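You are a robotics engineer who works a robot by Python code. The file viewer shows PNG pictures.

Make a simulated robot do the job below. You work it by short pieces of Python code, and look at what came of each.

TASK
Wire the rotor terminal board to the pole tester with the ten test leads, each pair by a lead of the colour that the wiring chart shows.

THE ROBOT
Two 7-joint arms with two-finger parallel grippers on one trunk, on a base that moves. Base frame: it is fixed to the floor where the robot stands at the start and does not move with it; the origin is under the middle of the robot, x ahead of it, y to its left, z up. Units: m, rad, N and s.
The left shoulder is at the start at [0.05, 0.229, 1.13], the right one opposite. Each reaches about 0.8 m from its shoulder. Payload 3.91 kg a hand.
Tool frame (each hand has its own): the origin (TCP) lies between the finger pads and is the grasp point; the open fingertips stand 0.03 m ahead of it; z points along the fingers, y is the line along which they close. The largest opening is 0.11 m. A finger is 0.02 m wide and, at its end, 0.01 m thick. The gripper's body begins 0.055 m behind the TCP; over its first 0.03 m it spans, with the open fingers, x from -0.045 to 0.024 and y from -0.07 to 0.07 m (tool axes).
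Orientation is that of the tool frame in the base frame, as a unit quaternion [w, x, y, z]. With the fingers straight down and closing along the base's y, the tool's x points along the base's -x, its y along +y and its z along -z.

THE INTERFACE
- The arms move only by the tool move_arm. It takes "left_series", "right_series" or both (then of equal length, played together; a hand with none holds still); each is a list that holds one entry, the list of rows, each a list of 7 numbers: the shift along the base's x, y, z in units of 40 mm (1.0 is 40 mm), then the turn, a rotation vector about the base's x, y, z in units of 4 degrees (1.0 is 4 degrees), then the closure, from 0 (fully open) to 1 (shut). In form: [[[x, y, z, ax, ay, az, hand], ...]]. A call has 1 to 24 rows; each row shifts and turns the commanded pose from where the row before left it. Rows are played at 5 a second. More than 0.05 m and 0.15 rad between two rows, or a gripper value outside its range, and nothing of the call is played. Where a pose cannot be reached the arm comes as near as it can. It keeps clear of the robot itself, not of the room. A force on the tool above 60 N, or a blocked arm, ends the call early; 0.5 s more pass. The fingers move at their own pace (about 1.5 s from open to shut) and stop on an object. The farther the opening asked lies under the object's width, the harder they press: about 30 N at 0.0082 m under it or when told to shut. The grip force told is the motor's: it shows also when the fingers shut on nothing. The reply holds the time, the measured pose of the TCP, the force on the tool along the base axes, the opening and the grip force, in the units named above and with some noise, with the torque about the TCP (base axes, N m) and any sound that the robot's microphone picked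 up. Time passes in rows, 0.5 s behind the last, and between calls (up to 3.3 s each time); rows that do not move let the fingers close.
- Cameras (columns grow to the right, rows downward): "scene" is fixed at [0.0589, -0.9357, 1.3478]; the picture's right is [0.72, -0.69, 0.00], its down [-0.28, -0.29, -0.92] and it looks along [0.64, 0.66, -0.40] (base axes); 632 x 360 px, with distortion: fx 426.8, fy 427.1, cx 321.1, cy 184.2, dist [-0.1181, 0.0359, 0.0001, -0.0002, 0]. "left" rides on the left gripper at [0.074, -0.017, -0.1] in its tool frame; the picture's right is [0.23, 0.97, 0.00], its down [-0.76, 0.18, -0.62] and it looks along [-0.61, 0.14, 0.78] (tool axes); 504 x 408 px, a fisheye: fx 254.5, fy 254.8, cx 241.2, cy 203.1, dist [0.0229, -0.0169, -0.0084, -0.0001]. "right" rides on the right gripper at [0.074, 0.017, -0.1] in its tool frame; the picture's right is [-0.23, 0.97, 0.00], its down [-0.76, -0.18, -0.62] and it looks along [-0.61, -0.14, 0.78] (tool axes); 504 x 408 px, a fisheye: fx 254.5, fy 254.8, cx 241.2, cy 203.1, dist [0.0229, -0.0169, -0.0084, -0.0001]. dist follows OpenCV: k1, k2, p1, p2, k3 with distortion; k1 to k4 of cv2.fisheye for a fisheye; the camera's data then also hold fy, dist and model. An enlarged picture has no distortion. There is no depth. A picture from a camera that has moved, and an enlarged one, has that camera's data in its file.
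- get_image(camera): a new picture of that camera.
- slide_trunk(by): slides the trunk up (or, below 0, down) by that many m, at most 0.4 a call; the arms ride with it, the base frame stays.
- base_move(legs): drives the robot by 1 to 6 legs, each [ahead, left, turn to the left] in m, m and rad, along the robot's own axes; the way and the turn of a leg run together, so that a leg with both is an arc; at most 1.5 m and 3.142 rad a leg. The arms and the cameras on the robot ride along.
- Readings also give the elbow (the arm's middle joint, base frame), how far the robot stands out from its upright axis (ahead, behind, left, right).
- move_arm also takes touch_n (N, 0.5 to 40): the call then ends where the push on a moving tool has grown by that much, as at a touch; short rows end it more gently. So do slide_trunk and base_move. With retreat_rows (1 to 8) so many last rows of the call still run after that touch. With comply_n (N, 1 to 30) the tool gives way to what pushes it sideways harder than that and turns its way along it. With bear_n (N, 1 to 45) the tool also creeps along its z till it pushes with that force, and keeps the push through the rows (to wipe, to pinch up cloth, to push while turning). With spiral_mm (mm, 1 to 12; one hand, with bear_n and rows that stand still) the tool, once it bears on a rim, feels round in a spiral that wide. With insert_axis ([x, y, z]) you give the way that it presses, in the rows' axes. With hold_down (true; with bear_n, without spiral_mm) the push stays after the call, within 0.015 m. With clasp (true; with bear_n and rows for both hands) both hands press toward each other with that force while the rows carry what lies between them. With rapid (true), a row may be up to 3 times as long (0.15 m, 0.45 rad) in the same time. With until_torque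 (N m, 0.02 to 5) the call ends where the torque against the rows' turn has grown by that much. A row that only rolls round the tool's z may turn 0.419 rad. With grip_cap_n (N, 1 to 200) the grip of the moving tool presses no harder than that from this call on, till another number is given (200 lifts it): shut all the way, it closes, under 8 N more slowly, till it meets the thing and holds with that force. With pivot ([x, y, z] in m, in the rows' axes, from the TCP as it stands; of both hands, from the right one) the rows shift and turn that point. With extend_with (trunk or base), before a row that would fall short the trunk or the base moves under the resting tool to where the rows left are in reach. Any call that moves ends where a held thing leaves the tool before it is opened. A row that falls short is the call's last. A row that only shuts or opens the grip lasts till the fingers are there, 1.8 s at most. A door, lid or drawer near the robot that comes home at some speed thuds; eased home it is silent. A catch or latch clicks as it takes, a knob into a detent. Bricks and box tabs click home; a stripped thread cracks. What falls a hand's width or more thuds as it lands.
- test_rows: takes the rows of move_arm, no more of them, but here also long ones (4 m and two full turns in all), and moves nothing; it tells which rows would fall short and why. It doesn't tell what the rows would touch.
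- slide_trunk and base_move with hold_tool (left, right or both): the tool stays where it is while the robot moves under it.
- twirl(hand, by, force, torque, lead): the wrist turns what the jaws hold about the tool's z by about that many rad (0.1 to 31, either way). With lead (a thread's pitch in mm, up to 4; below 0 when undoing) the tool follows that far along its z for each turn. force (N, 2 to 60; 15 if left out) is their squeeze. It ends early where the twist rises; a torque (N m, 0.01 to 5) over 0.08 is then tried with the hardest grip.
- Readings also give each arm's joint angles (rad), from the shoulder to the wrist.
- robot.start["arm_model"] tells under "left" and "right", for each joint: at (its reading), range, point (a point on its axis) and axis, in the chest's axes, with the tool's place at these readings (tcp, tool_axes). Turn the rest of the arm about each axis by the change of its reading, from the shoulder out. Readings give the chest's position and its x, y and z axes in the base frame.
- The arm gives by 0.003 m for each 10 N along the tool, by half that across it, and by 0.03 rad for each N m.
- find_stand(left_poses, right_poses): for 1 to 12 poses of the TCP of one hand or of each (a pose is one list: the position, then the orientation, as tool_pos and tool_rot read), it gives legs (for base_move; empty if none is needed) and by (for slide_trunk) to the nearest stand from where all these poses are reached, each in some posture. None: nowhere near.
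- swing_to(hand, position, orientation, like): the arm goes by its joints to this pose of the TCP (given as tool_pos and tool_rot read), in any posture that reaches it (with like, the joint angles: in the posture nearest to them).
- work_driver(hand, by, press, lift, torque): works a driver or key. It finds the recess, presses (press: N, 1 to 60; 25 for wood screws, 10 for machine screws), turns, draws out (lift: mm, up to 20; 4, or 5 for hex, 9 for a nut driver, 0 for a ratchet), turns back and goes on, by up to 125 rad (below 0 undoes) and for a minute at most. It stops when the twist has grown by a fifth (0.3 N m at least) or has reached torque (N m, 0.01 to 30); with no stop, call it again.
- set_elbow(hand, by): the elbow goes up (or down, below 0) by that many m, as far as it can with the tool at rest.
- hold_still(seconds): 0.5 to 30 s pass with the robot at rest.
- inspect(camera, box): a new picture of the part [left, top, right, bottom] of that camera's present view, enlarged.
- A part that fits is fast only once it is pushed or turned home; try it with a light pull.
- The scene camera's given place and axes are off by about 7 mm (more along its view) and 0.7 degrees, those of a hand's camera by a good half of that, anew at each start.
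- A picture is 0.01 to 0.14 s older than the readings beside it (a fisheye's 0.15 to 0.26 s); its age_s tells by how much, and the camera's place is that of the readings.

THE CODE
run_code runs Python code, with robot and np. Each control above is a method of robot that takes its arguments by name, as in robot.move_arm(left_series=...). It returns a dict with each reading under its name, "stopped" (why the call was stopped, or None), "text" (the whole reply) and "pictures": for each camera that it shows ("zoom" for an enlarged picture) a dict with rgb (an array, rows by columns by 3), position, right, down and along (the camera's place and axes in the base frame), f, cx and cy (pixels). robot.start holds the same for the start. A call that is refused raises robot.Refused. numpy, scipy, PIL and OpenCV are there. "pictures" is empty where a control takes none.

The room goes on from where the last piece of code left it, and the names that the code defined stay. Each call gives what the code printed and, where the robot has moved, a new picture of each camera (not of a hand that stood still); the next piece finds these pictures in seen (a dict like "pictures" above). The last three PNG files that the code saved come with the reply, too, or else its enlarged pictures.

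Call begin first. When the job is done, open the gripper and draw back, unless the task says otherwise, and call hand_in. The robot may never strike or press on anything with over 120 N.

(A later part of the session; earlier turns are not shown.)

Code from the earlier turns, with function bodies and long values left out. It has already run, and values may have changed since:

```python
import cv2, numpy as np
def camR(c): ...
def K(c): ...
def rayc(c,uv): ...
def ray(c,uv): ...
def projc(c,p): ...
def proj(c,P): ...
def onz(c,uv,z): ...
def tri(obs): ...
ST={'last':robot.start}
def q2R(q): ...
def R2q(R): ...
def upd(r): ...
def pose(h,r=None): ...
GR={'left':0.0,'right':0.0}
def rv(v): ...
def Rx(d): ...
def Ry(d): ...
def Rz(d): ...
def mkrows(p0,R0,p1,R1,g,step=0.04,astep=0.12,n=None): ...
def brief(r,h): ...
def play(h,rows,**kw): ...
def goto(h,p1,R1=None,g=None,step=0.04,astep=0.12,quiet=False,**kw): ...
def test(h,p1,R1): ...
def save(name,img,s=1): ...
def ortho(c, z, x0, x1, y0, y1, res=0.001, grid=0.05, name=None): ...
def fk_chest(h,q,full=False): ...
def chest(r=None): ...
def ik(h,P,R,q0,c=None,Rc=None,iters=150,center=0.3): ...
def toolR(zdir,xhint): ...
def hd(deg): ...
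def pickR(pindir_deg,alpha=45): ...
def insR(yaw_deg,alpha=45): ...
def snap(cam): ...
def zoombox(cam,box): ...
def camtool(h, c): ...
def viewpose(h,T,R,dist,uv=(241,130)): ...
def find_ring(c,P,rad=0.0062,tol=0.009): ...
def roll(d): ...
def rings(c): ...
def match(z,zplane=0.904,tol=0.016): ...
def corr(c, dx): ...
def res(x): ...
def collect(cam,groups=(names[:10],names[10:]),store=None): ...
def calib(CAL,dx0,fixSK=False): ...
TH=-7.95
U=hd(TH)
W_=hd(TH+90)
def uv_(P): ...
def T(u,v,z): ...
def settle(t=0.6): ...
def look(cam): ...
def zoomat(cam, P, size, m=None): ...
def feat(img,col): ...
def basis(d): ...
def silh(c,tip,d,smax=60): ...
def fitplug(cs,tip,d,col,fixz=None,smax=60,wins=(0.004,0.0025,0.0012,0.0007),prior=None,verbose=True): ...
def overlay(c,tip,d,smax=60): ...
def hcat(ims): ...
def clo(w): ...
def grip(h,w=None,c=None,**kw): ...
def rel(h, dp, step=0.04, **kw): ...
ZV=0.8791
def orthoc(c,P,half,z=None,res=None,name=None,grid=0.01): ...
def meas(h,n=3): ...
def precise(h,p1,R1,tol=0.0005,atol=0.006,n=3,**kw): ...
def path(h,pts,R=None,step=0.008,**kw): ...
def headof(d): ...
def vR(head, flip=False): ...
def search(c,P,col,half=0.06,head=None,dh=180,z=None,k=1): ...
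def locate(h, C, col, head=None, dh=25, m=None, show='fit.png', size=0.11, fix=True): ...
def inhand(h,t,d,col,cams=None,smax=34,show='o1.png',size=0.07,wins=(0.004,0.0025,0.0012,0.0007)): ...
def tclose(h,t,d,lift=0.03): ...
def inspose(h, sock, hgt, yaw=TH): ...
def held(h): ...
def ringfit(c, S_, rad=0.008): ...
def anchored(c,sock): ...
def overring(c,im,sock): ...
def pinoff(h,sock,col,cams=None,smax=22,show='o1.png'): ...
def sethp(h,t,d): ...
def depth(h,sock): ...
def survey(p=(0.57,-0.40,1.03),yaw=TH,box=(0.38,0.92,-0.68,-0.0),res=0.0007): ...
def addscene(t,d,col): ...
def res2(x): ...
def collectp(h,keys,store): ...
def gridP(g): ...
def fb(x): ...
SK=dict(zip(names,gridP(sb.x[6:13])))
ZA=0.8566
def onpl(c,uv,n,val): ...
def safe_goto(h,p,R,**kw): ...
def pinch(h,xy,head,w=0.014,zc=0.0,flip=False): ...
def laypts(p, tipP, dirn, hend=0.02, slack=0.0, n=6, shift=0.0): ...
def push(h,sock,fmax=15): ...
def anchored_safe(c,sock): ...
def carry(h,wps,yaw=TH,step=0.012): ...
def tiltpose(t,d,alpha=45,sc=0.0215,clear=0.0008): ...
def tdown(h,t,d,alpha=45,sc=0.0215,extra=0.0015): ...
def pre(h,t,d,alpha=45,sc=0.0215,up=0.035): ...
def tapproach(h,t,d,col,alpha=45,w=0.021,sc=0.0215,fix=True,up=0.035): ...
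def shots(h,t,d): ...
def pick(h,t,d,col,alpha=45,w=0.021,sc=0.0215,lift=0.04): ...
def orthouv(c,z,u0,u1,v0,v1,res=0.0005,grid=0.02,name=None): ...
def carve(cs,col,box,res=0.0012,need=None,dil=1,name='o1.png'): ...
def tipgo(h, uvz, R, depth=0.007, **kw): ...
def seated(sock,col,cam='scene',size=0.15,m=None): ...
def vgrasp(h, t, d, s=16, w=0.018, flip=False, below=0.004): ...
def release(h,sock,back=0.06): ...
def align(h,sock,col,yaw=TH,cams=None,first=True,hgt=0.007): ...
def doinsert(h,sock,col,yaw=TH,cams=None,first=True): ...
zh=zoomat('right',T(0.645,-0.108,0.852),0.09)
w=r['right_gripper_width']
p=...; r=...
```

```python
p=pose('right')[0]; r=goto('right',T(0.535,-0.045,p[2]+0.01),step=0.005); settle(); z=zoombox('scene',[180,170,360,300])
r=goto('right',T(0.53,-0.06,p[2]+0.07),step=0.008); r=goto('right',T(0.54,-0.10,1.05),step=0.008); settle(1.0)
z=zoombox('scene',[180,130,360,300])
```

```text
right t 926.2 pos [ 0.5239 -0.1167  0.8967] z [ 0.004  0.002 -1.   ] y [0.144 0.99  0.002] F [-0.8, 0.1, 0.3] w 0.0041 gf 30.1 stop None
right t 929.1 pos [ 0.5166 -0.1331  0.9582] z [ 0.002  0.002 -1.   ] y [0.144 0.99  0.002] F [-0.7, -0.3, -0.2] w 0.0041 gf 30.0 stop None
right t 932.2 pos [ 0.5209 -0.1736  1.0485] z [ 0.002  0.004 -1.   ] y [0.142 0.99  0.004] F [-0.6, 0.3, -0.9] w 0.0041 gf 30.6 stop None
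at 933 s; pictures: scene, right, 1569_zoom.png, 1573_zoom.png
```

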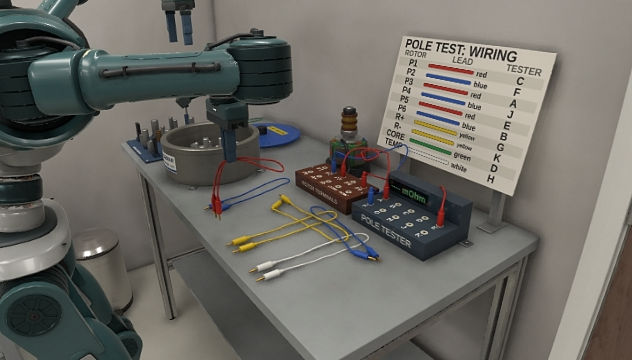

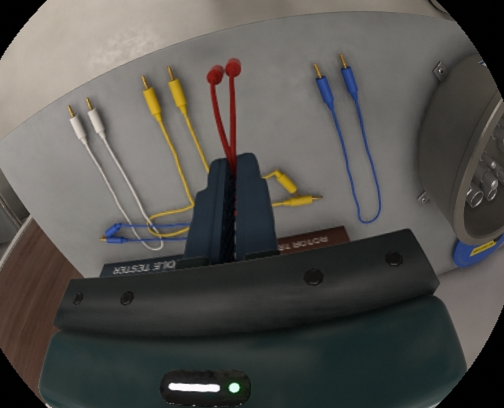

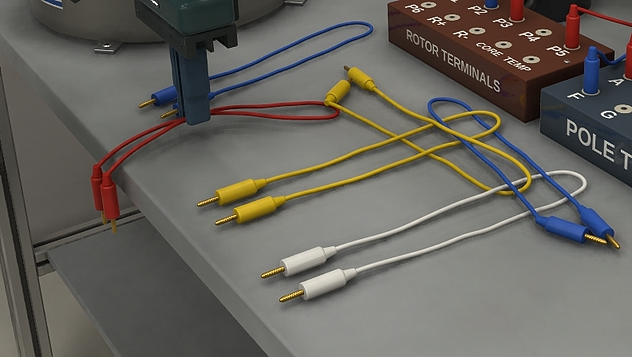

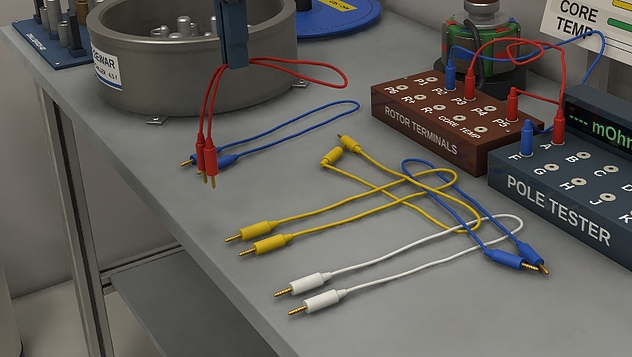

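```python
R=vR(TH+150)
r=safe_goto('right',T(0.565,-0.40,1.05),R,step=0.01,astep=0.05); settle(1.0)
r=path('right',[T(0.57,-0.403,1.01),T(0.61,-0.425,0.96),T(0.64,-0.442,0.915),T(0.65,-0.448,0.887)],R,step=0.006); settle(1.0)
z=zoombox('scene',[260,190,460,330])
```

```text
right t 940.3 pos [ 0.5042 -0.4755  1.0527] z [-0.003 -0.001 -1.   ] y [ 0.613  0.79  -0.003] F [-0.5, 0.6, 0.5] w 0.0041 gf 30.1 stop None
at 951 s; pictures: scene, right, 1582_zoom.png
```

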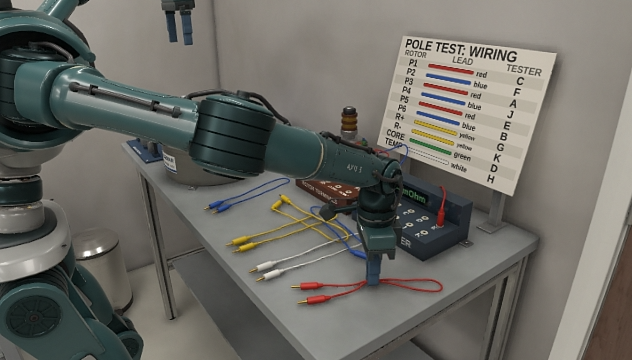

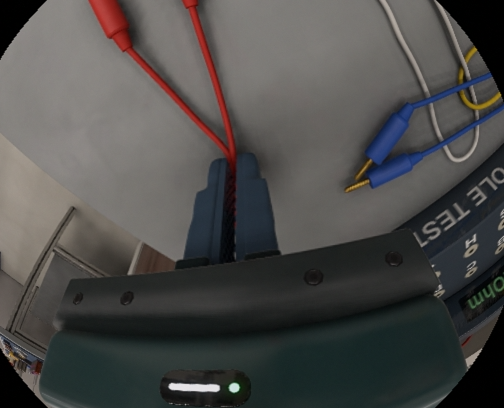

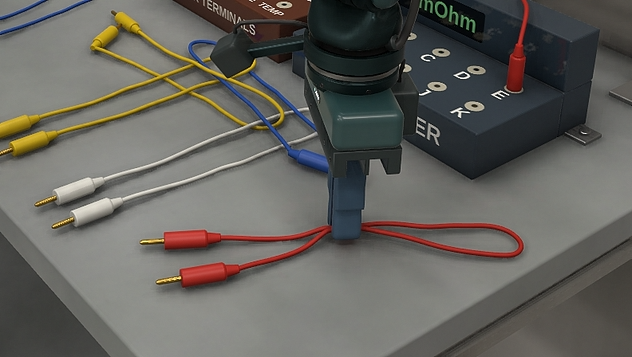

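```python
r=grip('right',w=0.022); settle(1.0); rel('right',[0,0,0.07],step=0.01)
r=safe_goto('right',T(0.56,-0.40,0.97),vR(145),g=clo(0.05)); settle(2.0)
m=look('right'); z=zoomat('right',T(0.55,-0.41,ZA),0.16,m); orthouv(z,ZA,0.47,0.63,-0.49,-0.33,res=0.00025,name='o1.png');
```

```text
right t 955.3 pos [ 0.4989 -0.472   0.9717] z [ 0.007  0.002 -1.   ] y [0.572 0.82  0.006] F [-0.1, 0.3, 0.2] w 0.0503 gf 0.1 stop None
at 957 s; pictures: scene, right, o1.png
```

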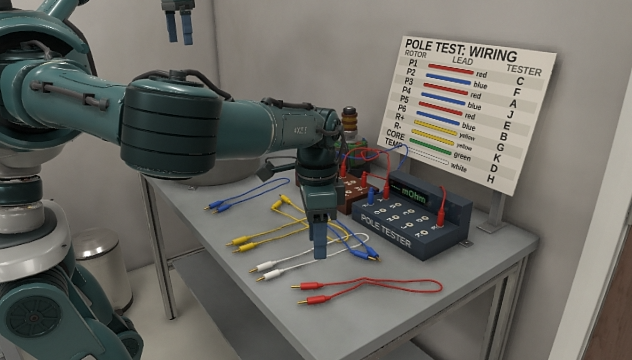

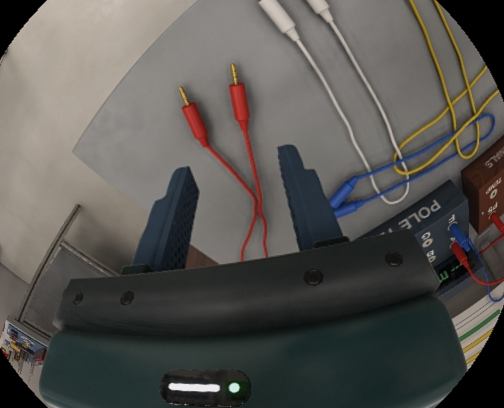

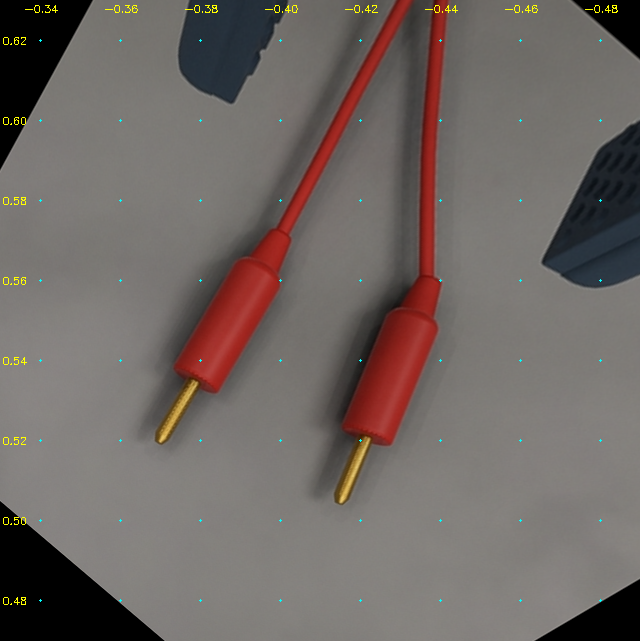

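```python
t,d=locate('right',T(0.549,-0.387,0),'red',142,m=m)
if pick('right',t,d,'red'):
    p0,R0=pose('right'); safe_goto('right',p0+[0.04,0.01,0.07],R0,step=0.015,quiet=True)
    carry('right',[(0.70,-0.35,0.98),(0.85,-0.34,0.96),(0.864,-0.34,0.925)])
    z=zoombox('scene',[270,130,490,330]); save('z.png',z['rgb'])
```

```text
score 1.30 fit tip [ 0.4634 -0.4378  0.8566] d [-0.7821  0.6231  0.0001] head 141.5 n [150] med err mm 0.06
[1.258, 0.836, -1.765, 0.883, 2.087, -1.792, 0.518]
score 1.28 fit tip [ 0.4634 -0.4376  0.8566] d [-0.7824  0.6227 -0.0002] head 141.5 n [152] med err mm 0.06
precise 1 err mm [ 1.7  0.9 -0.8] deg 0.68
stop dz mm -0.3 F [-0.4, -0.3, 0.0]
right t 969.0 pos [ 0.5058 -0.4697  0.8783] z [-0.559  0.44  -0.703] y [ 0.626  0.78  -0.009] F [0.5, 0.0, 0.3] w 0.0116 gf 30.0 stop None
right t 971.5 pos [ 0.5048 -0.4693  0.9182] z [-0.557  0.443 -0.703] y [ 0.628  0.778 -0.008] F [-0.5, 0.5, -0.5] w 0.0116 gf 30.2 stop None
expected in tool [0.0219 0.     0.053 ] [0.7028 0.     0.7114]
right t 982.9 pos [ 0.7877 -0.4532  0.9786] z [ 0.699 -0.097 -0.708] y [ 0.135  0.991 -0.003] F [-0.1, -0.2, 0.0] w 0.0116 gf 29.6 stop None
[1.356, 0.742, -1.676, 1.127, 1.025, -0.597, 0.716] [0.3735, -0.4904, 1.2028]
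at 983 s; pictures: scene, right, fit.png, o1.png, z.png
```

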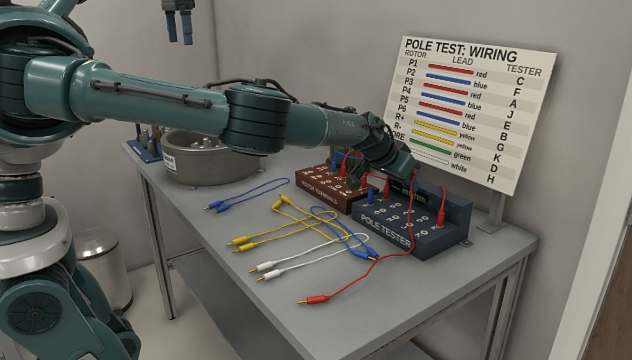

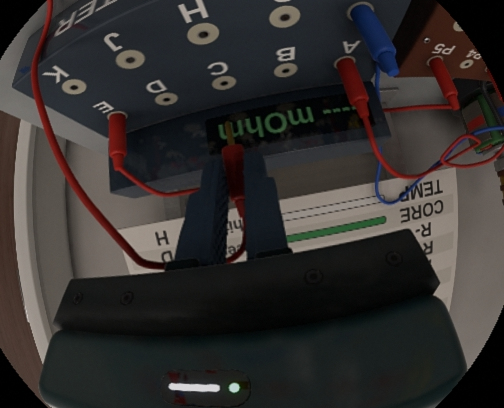

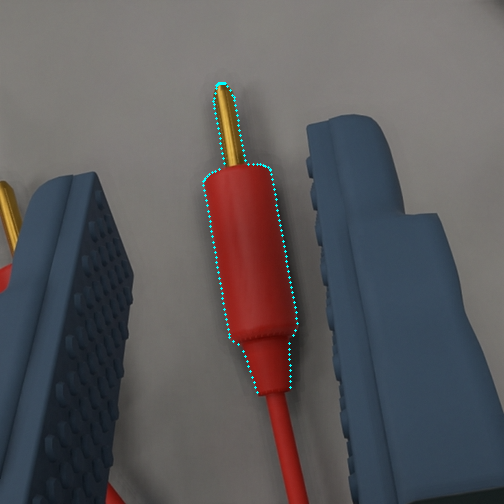

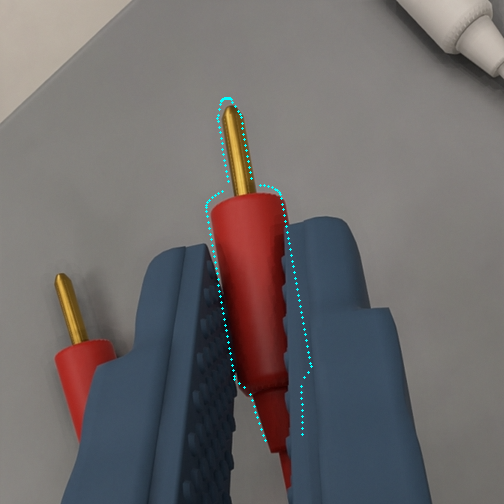

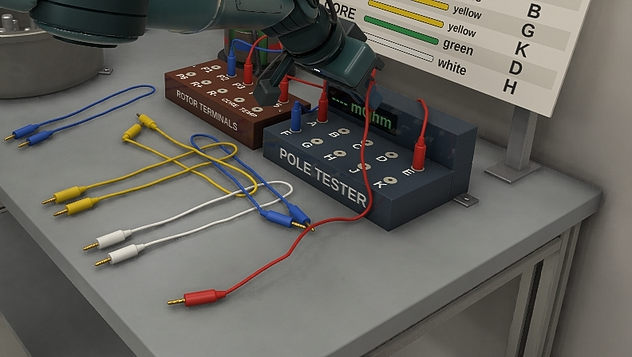

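```python
doinsert('right','C','red')
```

```text
fit tip [ 0.8098 -0.4573  0.9248] d [ 0.0448 -0.0107 -0.9989] head -13.4 n [77, 63] med err mm 0.23
in hand [ 0.0221 -0.0009  0.0539] [ 0.6728 -0.002   0.7398] change mm [ 0.2 -0.9  0.9]
pin-sock mm [-0.75 -0.46  7.15] lean [ 0.9 -0.5] anch [[-0.0, -1.2, 0.6], [0.0, 0.0, 0.1]]
pin-sock mm [-0.69 -0.62  7.28] lean [ 1.  -0.5] anch [[-0.0, -1.2, 0.6], [0.0, 0.0, 0.1]]
pin-sock mm [-0.05  0.27  6.2 ] lean [ 0.9 -0.4] anch [[-0.0, -0.1, -0.1], [-0.0, 0.1, 0.1]]
push -1.8/-1 0.2/-0 2.7/1 6.3/2 9.7/3 13.2/2 13.3/4 13.5/7 16.9/8 18.8/9 19.1/10 18.2/13 18.2/15 18.2/17 F [-4.6, -1.9, 17.2]
pull 18.2/14 18.3/12 18.3/8 18.2/6 18.1/4 18.1/3 18.1/3 18.1/1 18.2/-0 F [3.0, -1.6, -0.1]
C red fit tip [ 0.8101 -0.4567  0.8775] d [-0.0193 -0.0171 -0.9997] head -138.4 n [92] med err mm 0.14
   depth mm 18.0
at 1022 s; pictures: scene, right, al.png, o1.png, z.png
```

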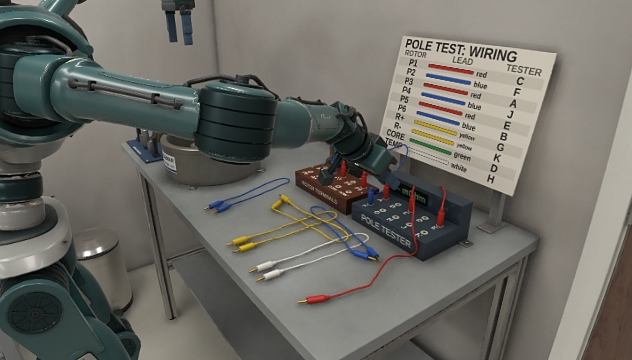

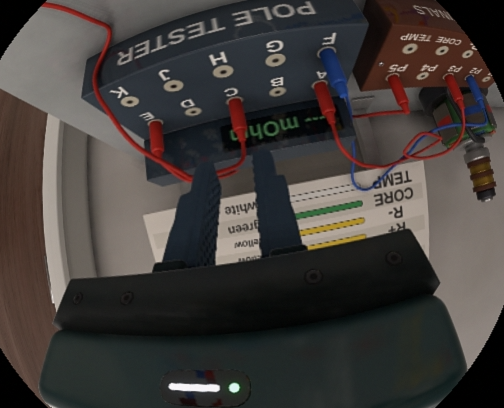

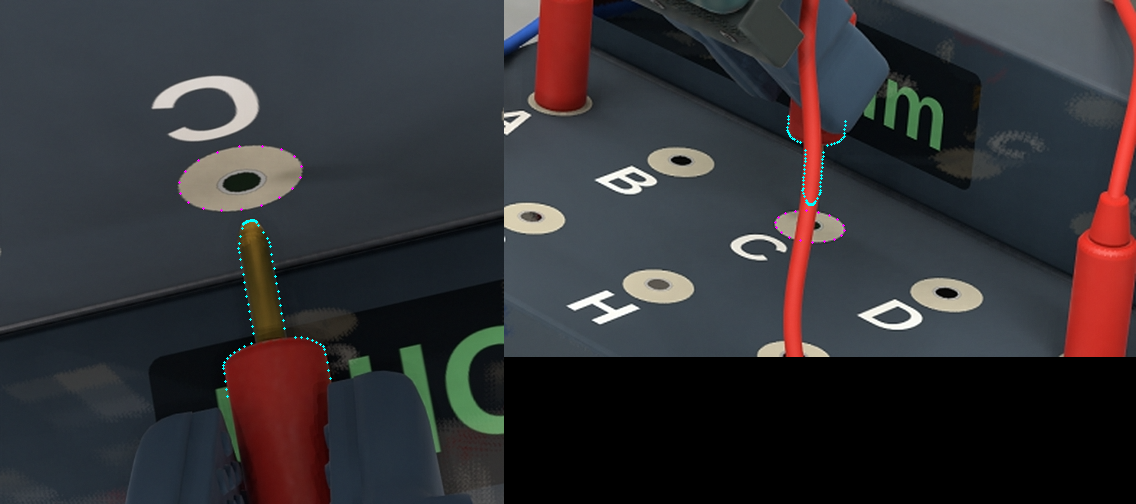

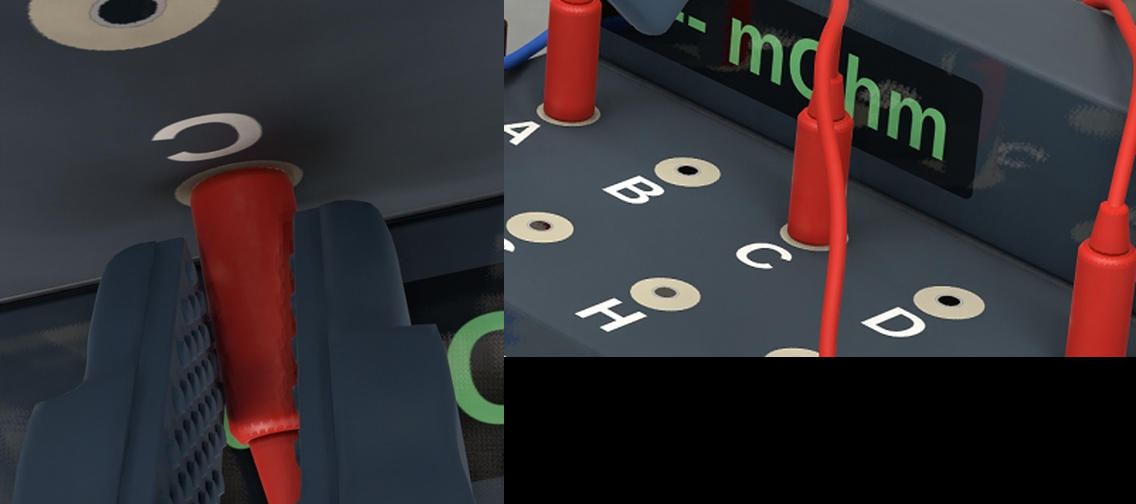

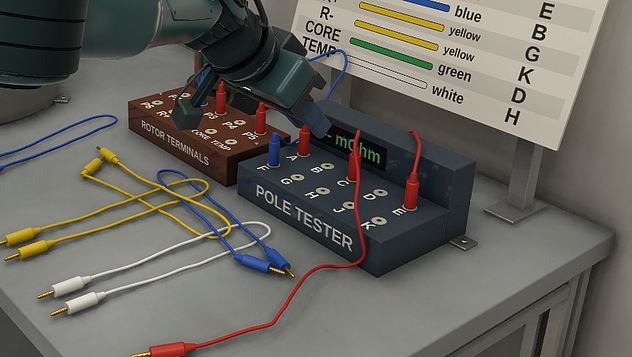

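```python
def hover(xy_uv,head,z=0.97,w=0.05):
    p,R=pose('right')
    if p[2]<1.0 and uv_(p)[0,0]>0.72: safe_goto('right',p-0.03*U+[0,0,1.02-p[2]],R,quiet=True)
    r=safe_goto('right',T(xy_uv[0],xy_uv[1],z),vR(head),g=clo(w),quiet=True); settle(1.0); print(r['right_joint angles'],r['right_elbow'])
hover((0.55,-0.45),145)
t,d=locate('right',T(0.53,-0.435,0),'red',138,dh=30)
p,R=tiltpose(t,d); tx=test('right',p+[0,0,0.07],R); print(tx)
if tx.startswith('every'): ok=pick('right',t,d,'red',lift=0.025)
```

```text
[1.414, 1.401, -1.688, 1.772, 1.487, -1.312, 0.857] [0.1951, -0.5752, 1.2367]
score 1.26 fit tip [ 0.4427 -0.4789  0.8566] d [-0.8647  0.5023  0.0001] head 149.8 n [150] med err mm 0.06
every row is in reach
[1.227, 0.841, -1.719, 0.829, 1.948, -1.862, 0.344]
score 1.29 fit tip [ 0.4428 -0.4793  0.8566] d [-0.865   0.5018 -0.0001] head 149.9 n [151] med err mm 0.05
precise 1 err mm [-1.6  1.   1.3] deg 0.22
stop dz mm 0.8 F [0.3, 0.4, 0.5]
right t 1038.0 pos [ 0.4883 -0.5073  0.8794] z [-0.609  0.356 -0.709] y [0.504 0.864 0.001] F [0.6, -0.2, -0.1] w 0.0115 gf 29.5 stop None
right t 1039.9 pos [ 0.4874 -0.5067  0.904 ] z [-0.608  0.354 -0.711] y [ 0.503  0.864 -0.   ] F [-0.1, 0.2, -0.5] w 0.0115 gf 30.2 stop None
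expected in tool [0.0218 0.     0.0538] [0.7088 0.     0.7054]
at 1040 s; pictures: scene, right, fit.png, o1.png
```

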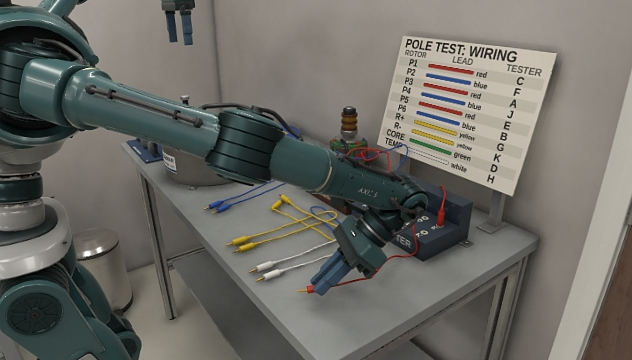

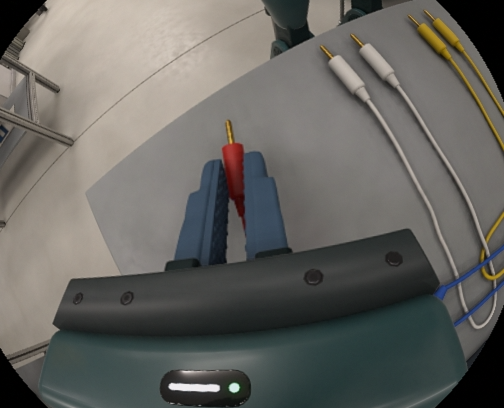

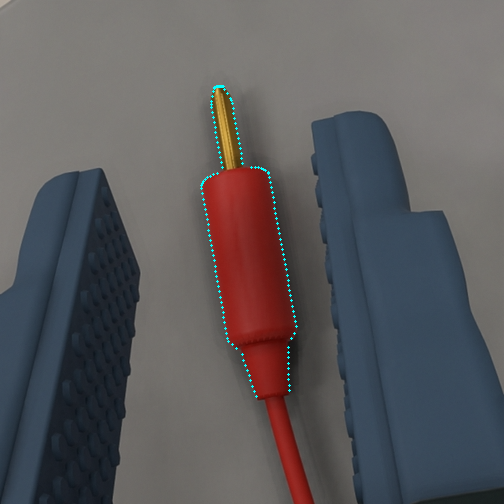

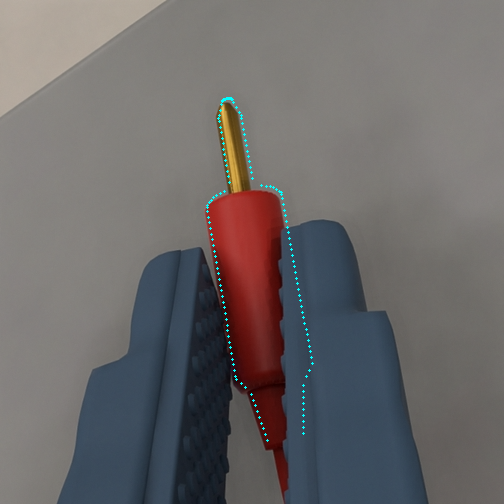

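```python
p0,R0=pose('right'); safe_goto('right',p0+0.05*U+0.03*W_+[0,0,0.09],R0,step=0.015,quiet=True)
carry('right',[(0.65,-0.37,1.03),(0.78,-0.35,1.18),(0.915,-0.29,1.21)])
z=zoombox('scene',[280,30,520,280])
```

```text
right t 1053.3 pos [ 0.8442 -0.4109  1.2617] z [ 0.704 -0.096 -0.704] y [ 0.131  0.991 -0.004] F [-0.4, 0.3, -0.7] w 0.0115 gf 30.0 stop None
[1.791, 0.482, -1.484, 0.798, 1.325, -1.094, 0.346] [0.4222, -0.4261, 1.3161]
at 1053 s; pictures: scene, right, 1746_zoom.png
```

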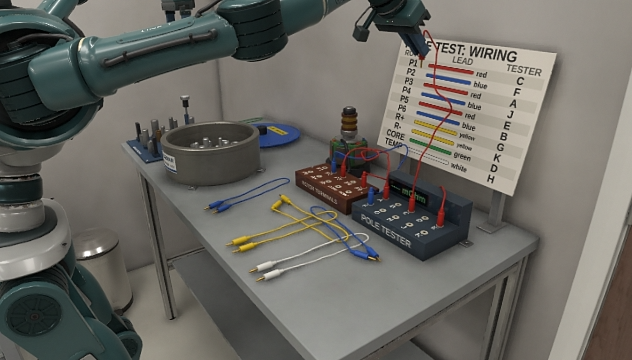

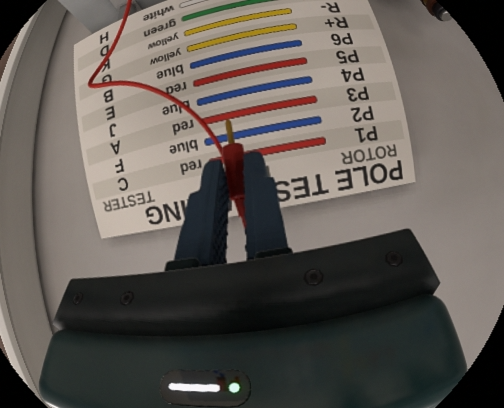

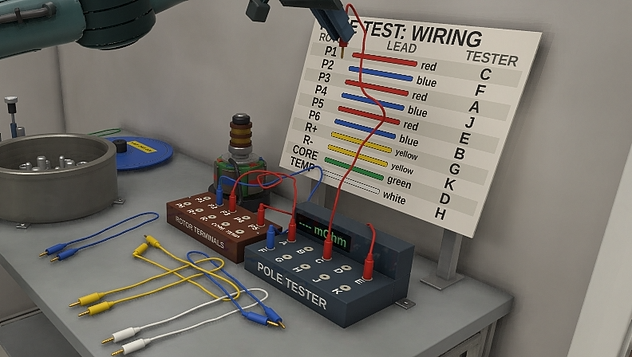

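```python
carry('right',[(0.918,-0.16,1.14),(0.912,-0.075,1.06)],step=0.01)
z1=zoombox('scene',[280,60,500,260])
carry('right',[(0.88,-0.025,0.985),(0.864,-0.005,0.945),(0.864,-0.005,0.925)],step=0.006)
z2=zoombox('scene',[280,90,480,250])
```

```text
right t 1060.3 pos [ 0.8693 -0.1957  1.1142] z [ 0.698 -0.096 -0.71 ] y [0.141 0.99  0.004] F [-0.2, 0.1, -0.1] w 0.0115 gf 29.5 stop None
[1.58, 0.105, -1.618, 0.803, 1.033, -0.974, 0.89] [0.4716, -0.3182, 1.2559]
right t 1068.2 pos [ 0.8339 -0.1225  0.9784] z [ 0.705 -0.1   -0.702] y [0.14 0.99 0.  ] F [0.4, 0.3, 0.5] w 0.0115 gf 30.0 stop None
[1.382, -0.024, -1.775, 0.822, 0.791, -0.885, 1.248] [0.4704, -0.2805, 1.1944]
at 1068 s; pictures: scene, right, 1753_zoom.png, 1761_zoom.png
```

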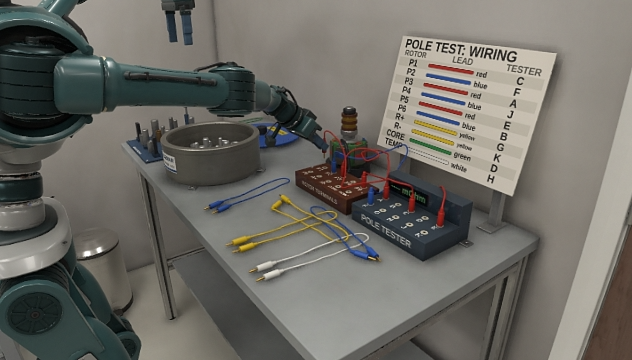

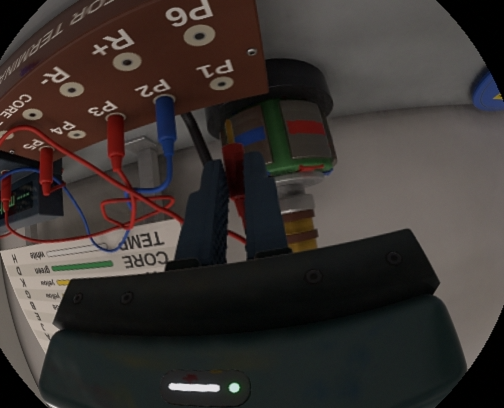

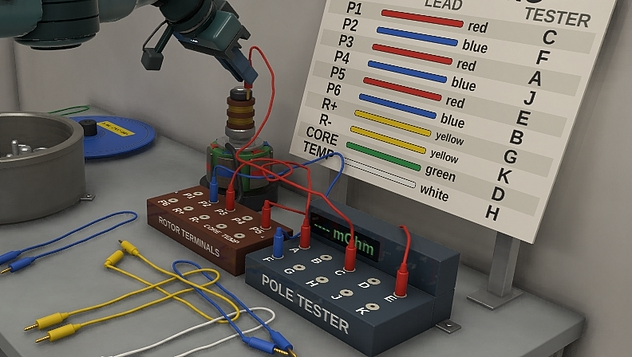

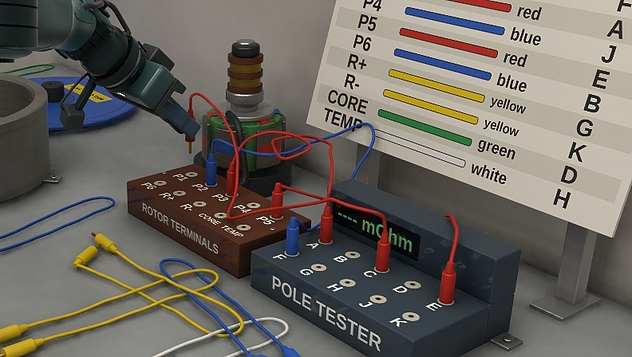

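```python
doinsert('right','P1','red')
```

```text
fit tip [ 0.8543 -0.1247  0.9247] d [ 0.0035  0.0053 -1.    ] head 56.3 n [78, 76] med err mm 0.12
in hand [0.0238 0.0006 0.0523] [0.7103 0.0053 0.7039] change mm [ 2.1  0.6 -1.5]
pin-sock mm [-0.79  0.41  7.26] lean [-0.7  0.3] anch [[0.5, 0.2, 0.8], [-0.2, 0.1, -0.0]]
pin-sock mm [-0.04 -0.31  7.33] lean [-0.5  0.2] anch [[0.3, 0.4, 0.4], [-0.2, 0.1, -0.0]]
push -4.8/-0 0.2/-0 3.6/-0 5.1/3 7.7/2 9.8/3 11.2/6 12.7/9 16.6/8 18.7/11 18.7/12 18.8/14 18.8/17 F [-1.9, -0.8, 17.2]
pull 18.7/14 18.7/12 18.8/7 18.7/6 18.7/5 18.7/3 18.7/0 18.7/0 17.8/-2 F [-0.1, 0.6, -2.4]
CAME UP?
not inserted 0.00030905206480691703
at 1097 s; pictures: scene, right, fit.png, o1.png, al.png
```

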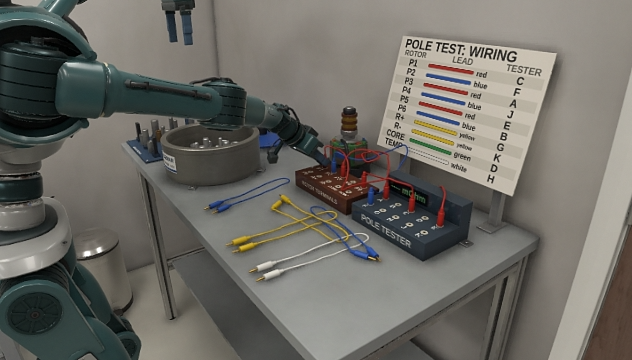

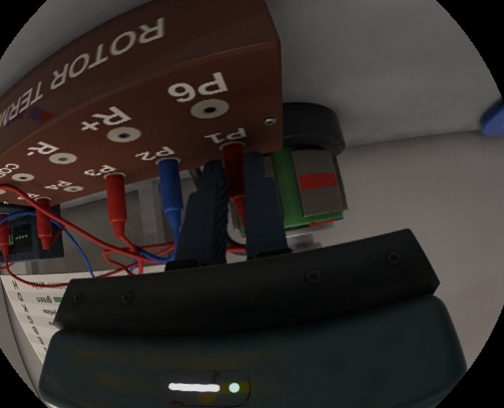

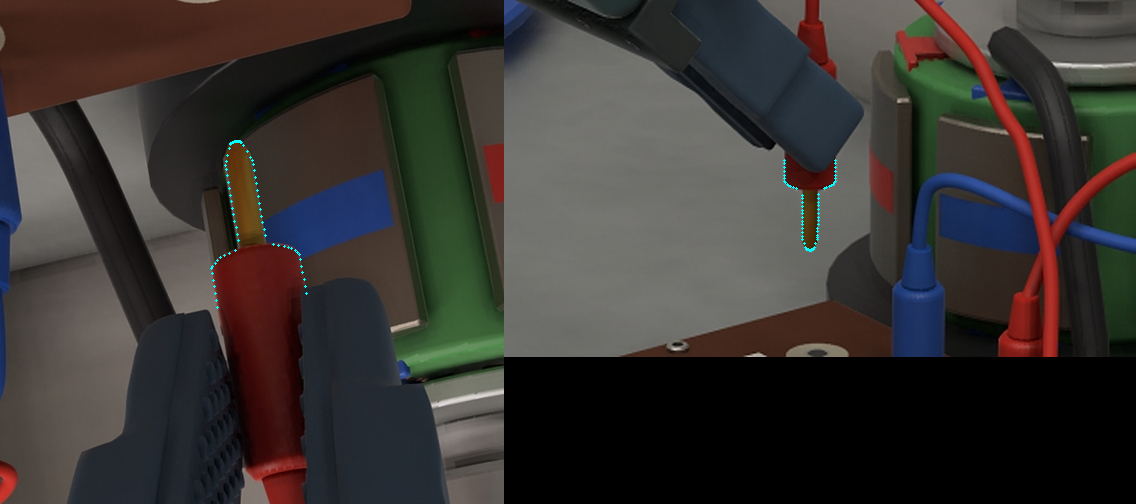

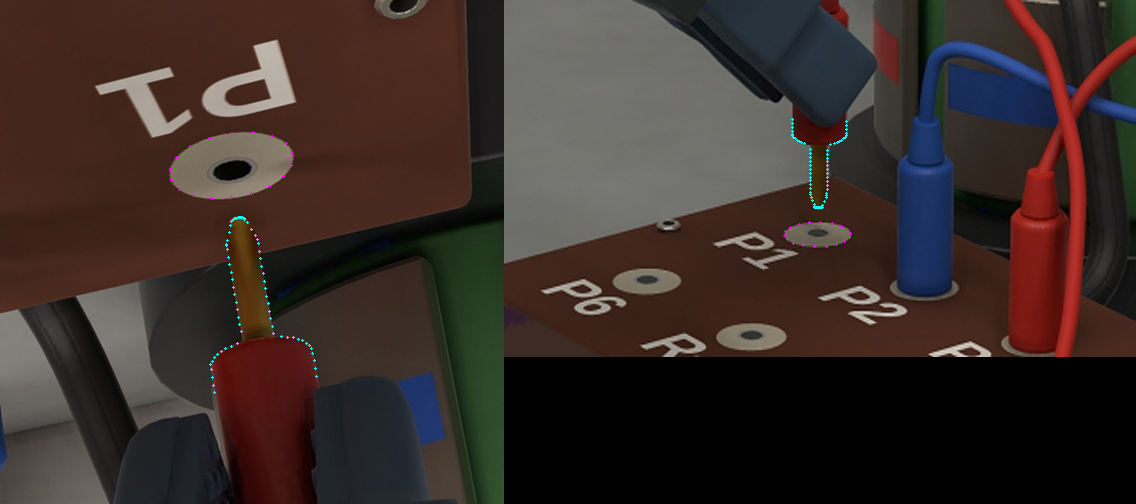

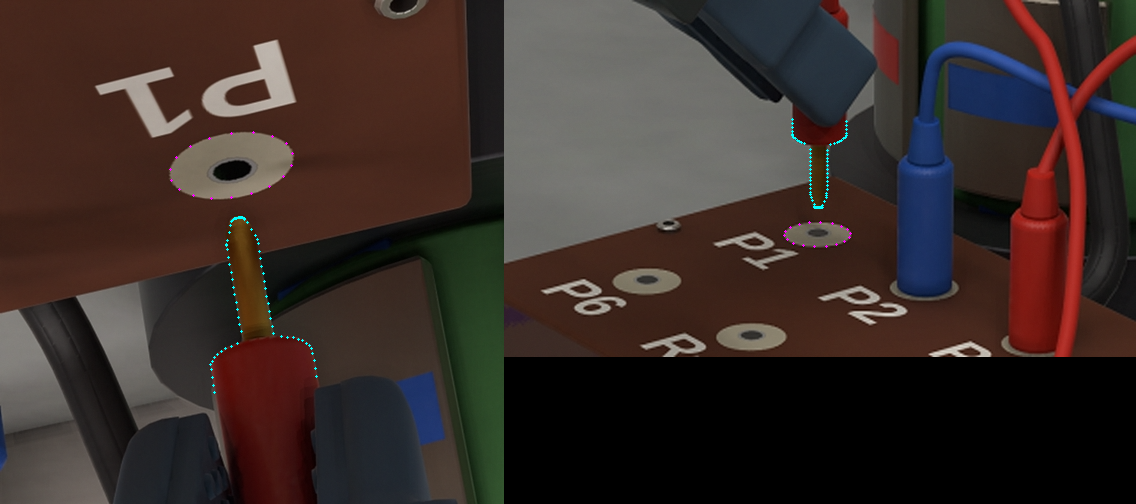

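```python
def repress(h,sock,fmax=13):
    log=[]
    for i in range(12):
        r=rel(h,[0,0,-0.0015],step=0.001); r=settle(0.5); F=r[h+'_force']; log.append('%.1f/%.0f'%(depth(h,sock),F[2]))
        if F[2]>fmax: break
    ST['zin']=zoomat(h,SK[sock]+[0,0,0.01],0.06)
    for i in range(16):
        r=rel(h,[0,0,0.002 if F[2]>7 else 0.001],step=0.001); r=settle(0.5); F=r[h+'_force']; log.append('%.1f/%.0f'%(depth(h,sock),F[2]))
        if F[2]<3: break
    print(' '.join(log))
repress('right','P1'); release('right','P1'); a=seated('P1','red')
```

```text
17.9/2 17.8/4 18.2/6 18.1/10 18.1/12 18.2/14 18.2/12 18.1/9 18.1/4 18.1/4 18.1/2
P1 red fit tip [ 0.8565 -0.1254  0.8779] d [ 0.0146  0.0244 -0.9996] head 59.1 n [100] med err mm 0.13
   depth mm 17.6
at 1116 s; pictures: scene, right, o1.png, z.png
```

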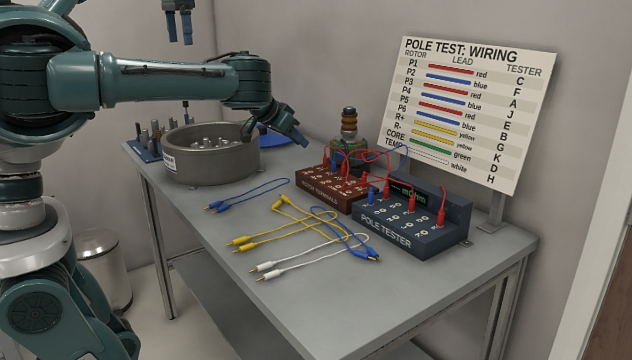

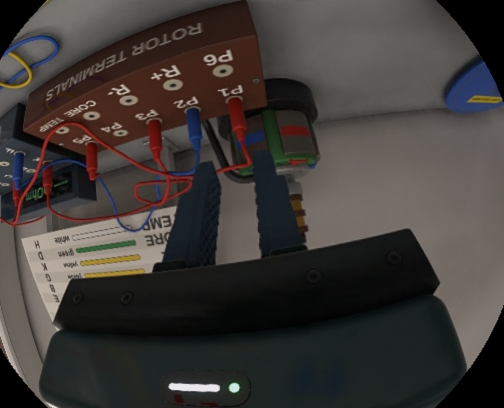

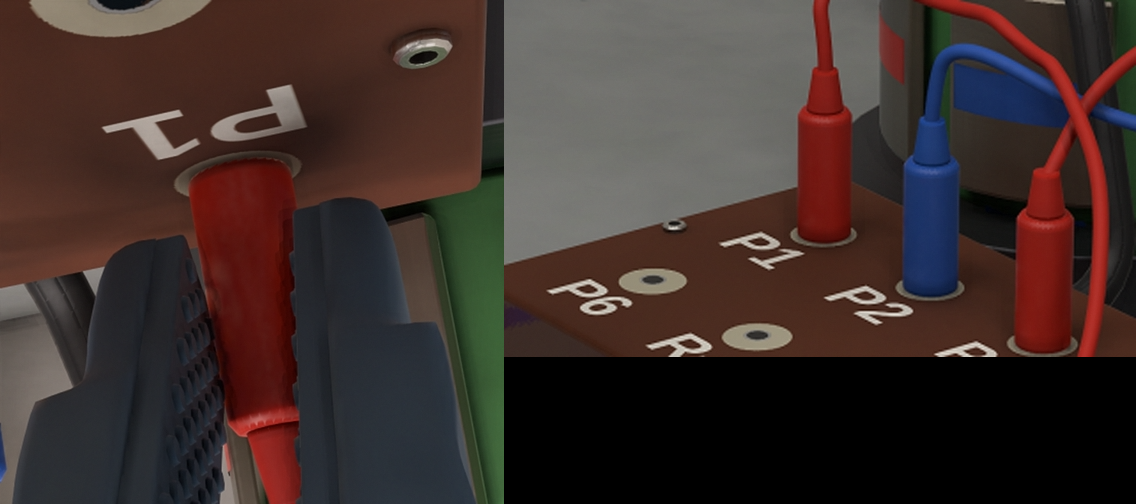

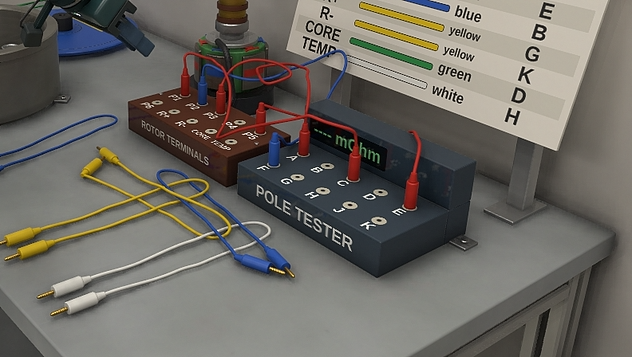

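```python
def push(h,sock,fmax=15):
    log=[]; ok=False
    for i in range(24):
        D=depth(h,sock); st=0.004 if D<-4 else (0.003 if D<15 else 0.0015)
        r=rel(h,[0,0,-st],step=0.001,touch_n=9); s_=r['stopped']; r=settle(0.5); D=depth(h,sock); F=r[h+'_force']
        log.append('%.1f/%.0f%s'%(D,F[2],'*' if s_ else ''))
        if D<2.5 and (F[2]>5.5 or s_): print('ON THE RIM?',log,F); return False
        if F[2]>fmax or np.hypot(F[0],F[1])>14: ok=D>16.3; break
    print('push',' '.join(log),'F',F)
    ST['zin']=zoomat(h,SK[sock]+[0,0,0.01],0.06)
    if not ok: print('NOT HOME'); save('o1.png',ST['zin']['rgb']); return False
    log=[]
    for i in range(24):
        r=rel(h,[0,0,0.002 if F[2]>7 else 0.001],step=0.001); r=settle(0.5); F=r[h+'_force']; log.append('%.1f/%.0f'%(depth(h,sock),F[2]))
        if F[2]<2.5: break
    print('unload',' '.join(log),'F',F)
    return True
def topview(v=-0.2,u=0.865,z=1.13,size=0.42,name='o1.png',front=True):
    p0,R0=pose('right'); out=[]
    R=insR(TH,35)
    safe_goto('right',T(0.70,v,1.07),R,g=clo(0.11),quiet=True); settle()
    out.append(zoomat('right',T(0.85,v,0.93),size))
    safe_goto('right',T(0.76,v,1.11),insR(TH,45)@roll(-90),quiet=True)
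    r=safe_goto('right',T(u,v,z),pickR(TH,50),quiet=True); settle()
    out.append(zoomat('right',T(0.85,v,0.92),size)); out.append(zoomat('scene',T(0.85,v,0.93),size*1.15))
    orthouv(out[1],0.896,0.76,0.99,v-0.25,v+0.22,res=0.0005,name=name)
    return out
def unroll():
    p0,R0=pose('right'); v=uv_(p0)[0,1]
    safe_goto('right',T(0.74,v,1.11),insR(TH,45)@roll(-90),quiet=True); safe_goto('right',T(0.68,v,1.07),insR(TH,35),quiet=True)
cs3=topview()
Q=carve(cs3,'red',(0.77,0.93,-0.40,0.02,0.895,1.015),dil=2,res=0.0015,name='o2.png')
```

```text
at 1125 s; pictures: scene, right, o1.png, o2.png
```

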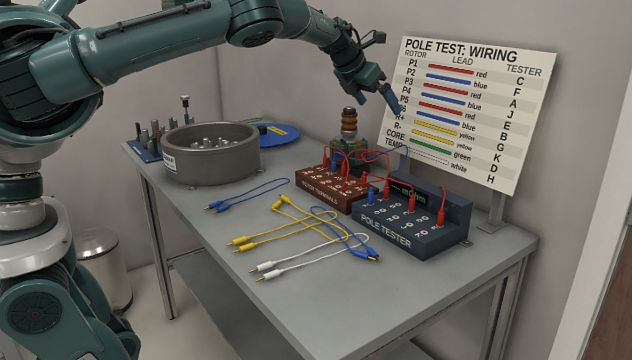

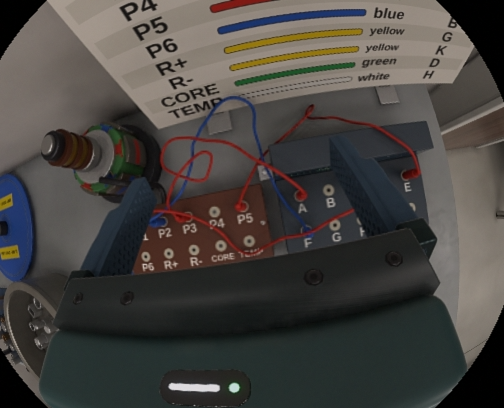

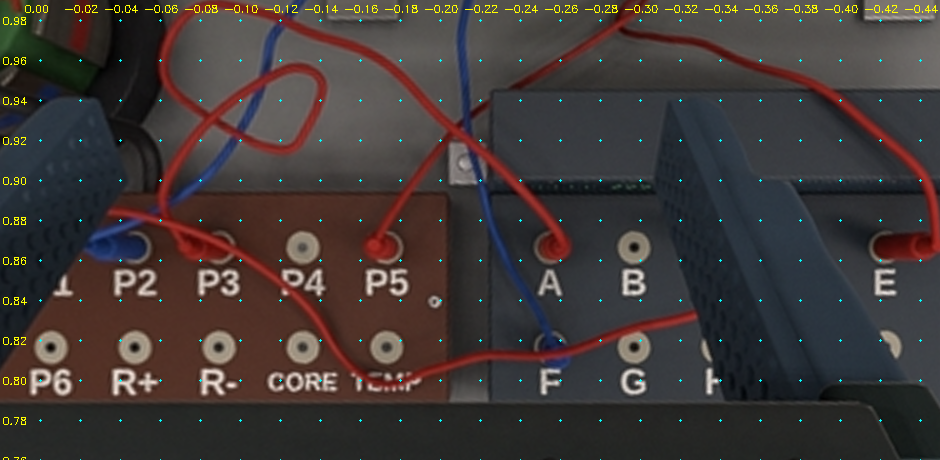

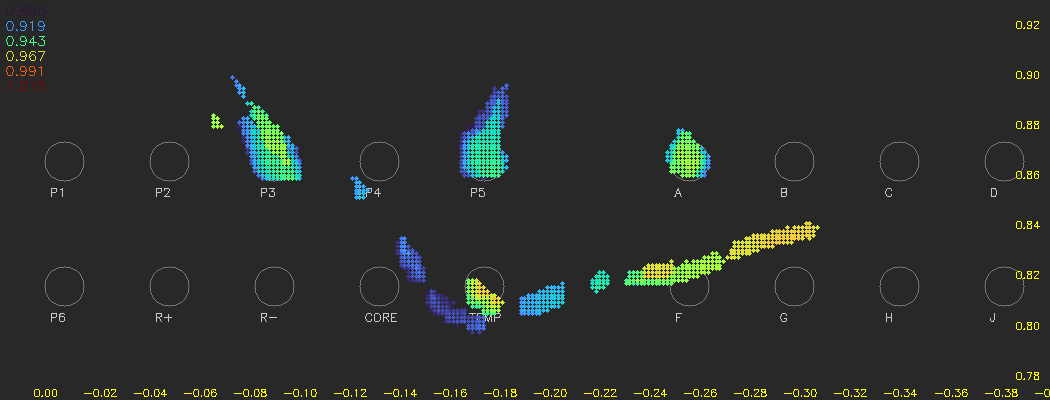

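```python
import inspect as _i
unroll()
hover((0.62,-0.33),TH,z=1.06)
m=look('right')
orthouv(m,ZA,0.45,0.86,-0.56,0.0,res=0.0007,name='o1.png')
z=zoomat('right',T(0.68,-0.33,ZA),0.30,m); save('z.png',z['rgb'])
```

```text
[1.77, 1.045, -1.841, 1.724, 1.656, -1.463, -2.489] [0.2989, -0.5434, 1.2779]
at 1139 s; pictures: scene, right, o1.png, z.png
```

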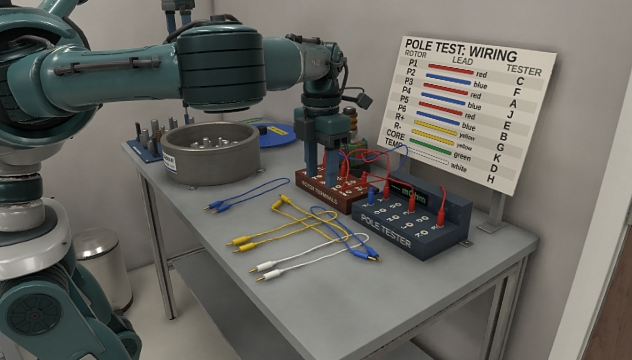

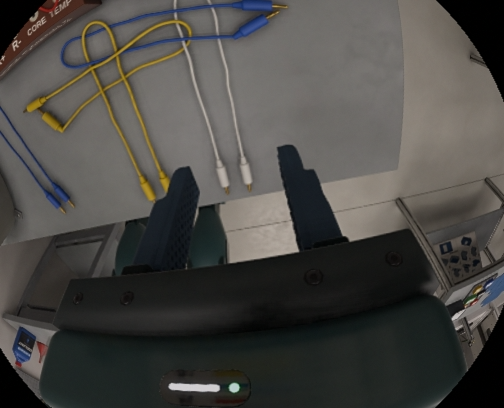

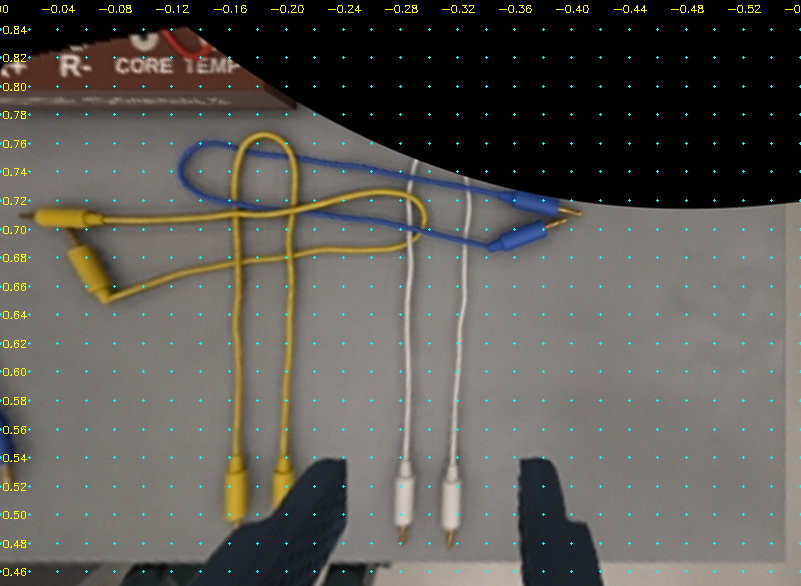

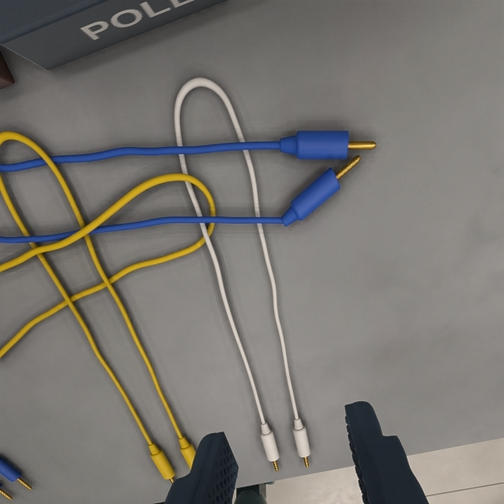

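```python
hover((0.68,-0.25),TH,z=0.98)
m=look('right')
z1=zoomat('right',T(0.705,-0.285,ZA),0.09,m); z2=zoomat('right',T(0.72,-0.19,ZA),0.13,m)
save('z.png',hcat([z1['rgb'],z2['rgb']]))
```

```text
[1.58, 0.71, -1.861, 1.438, 1.611, -1.293, -2.424] [0.3883, -0.4838, 1.2519]
at 1141 s; pictures: scene, right, z.png
```

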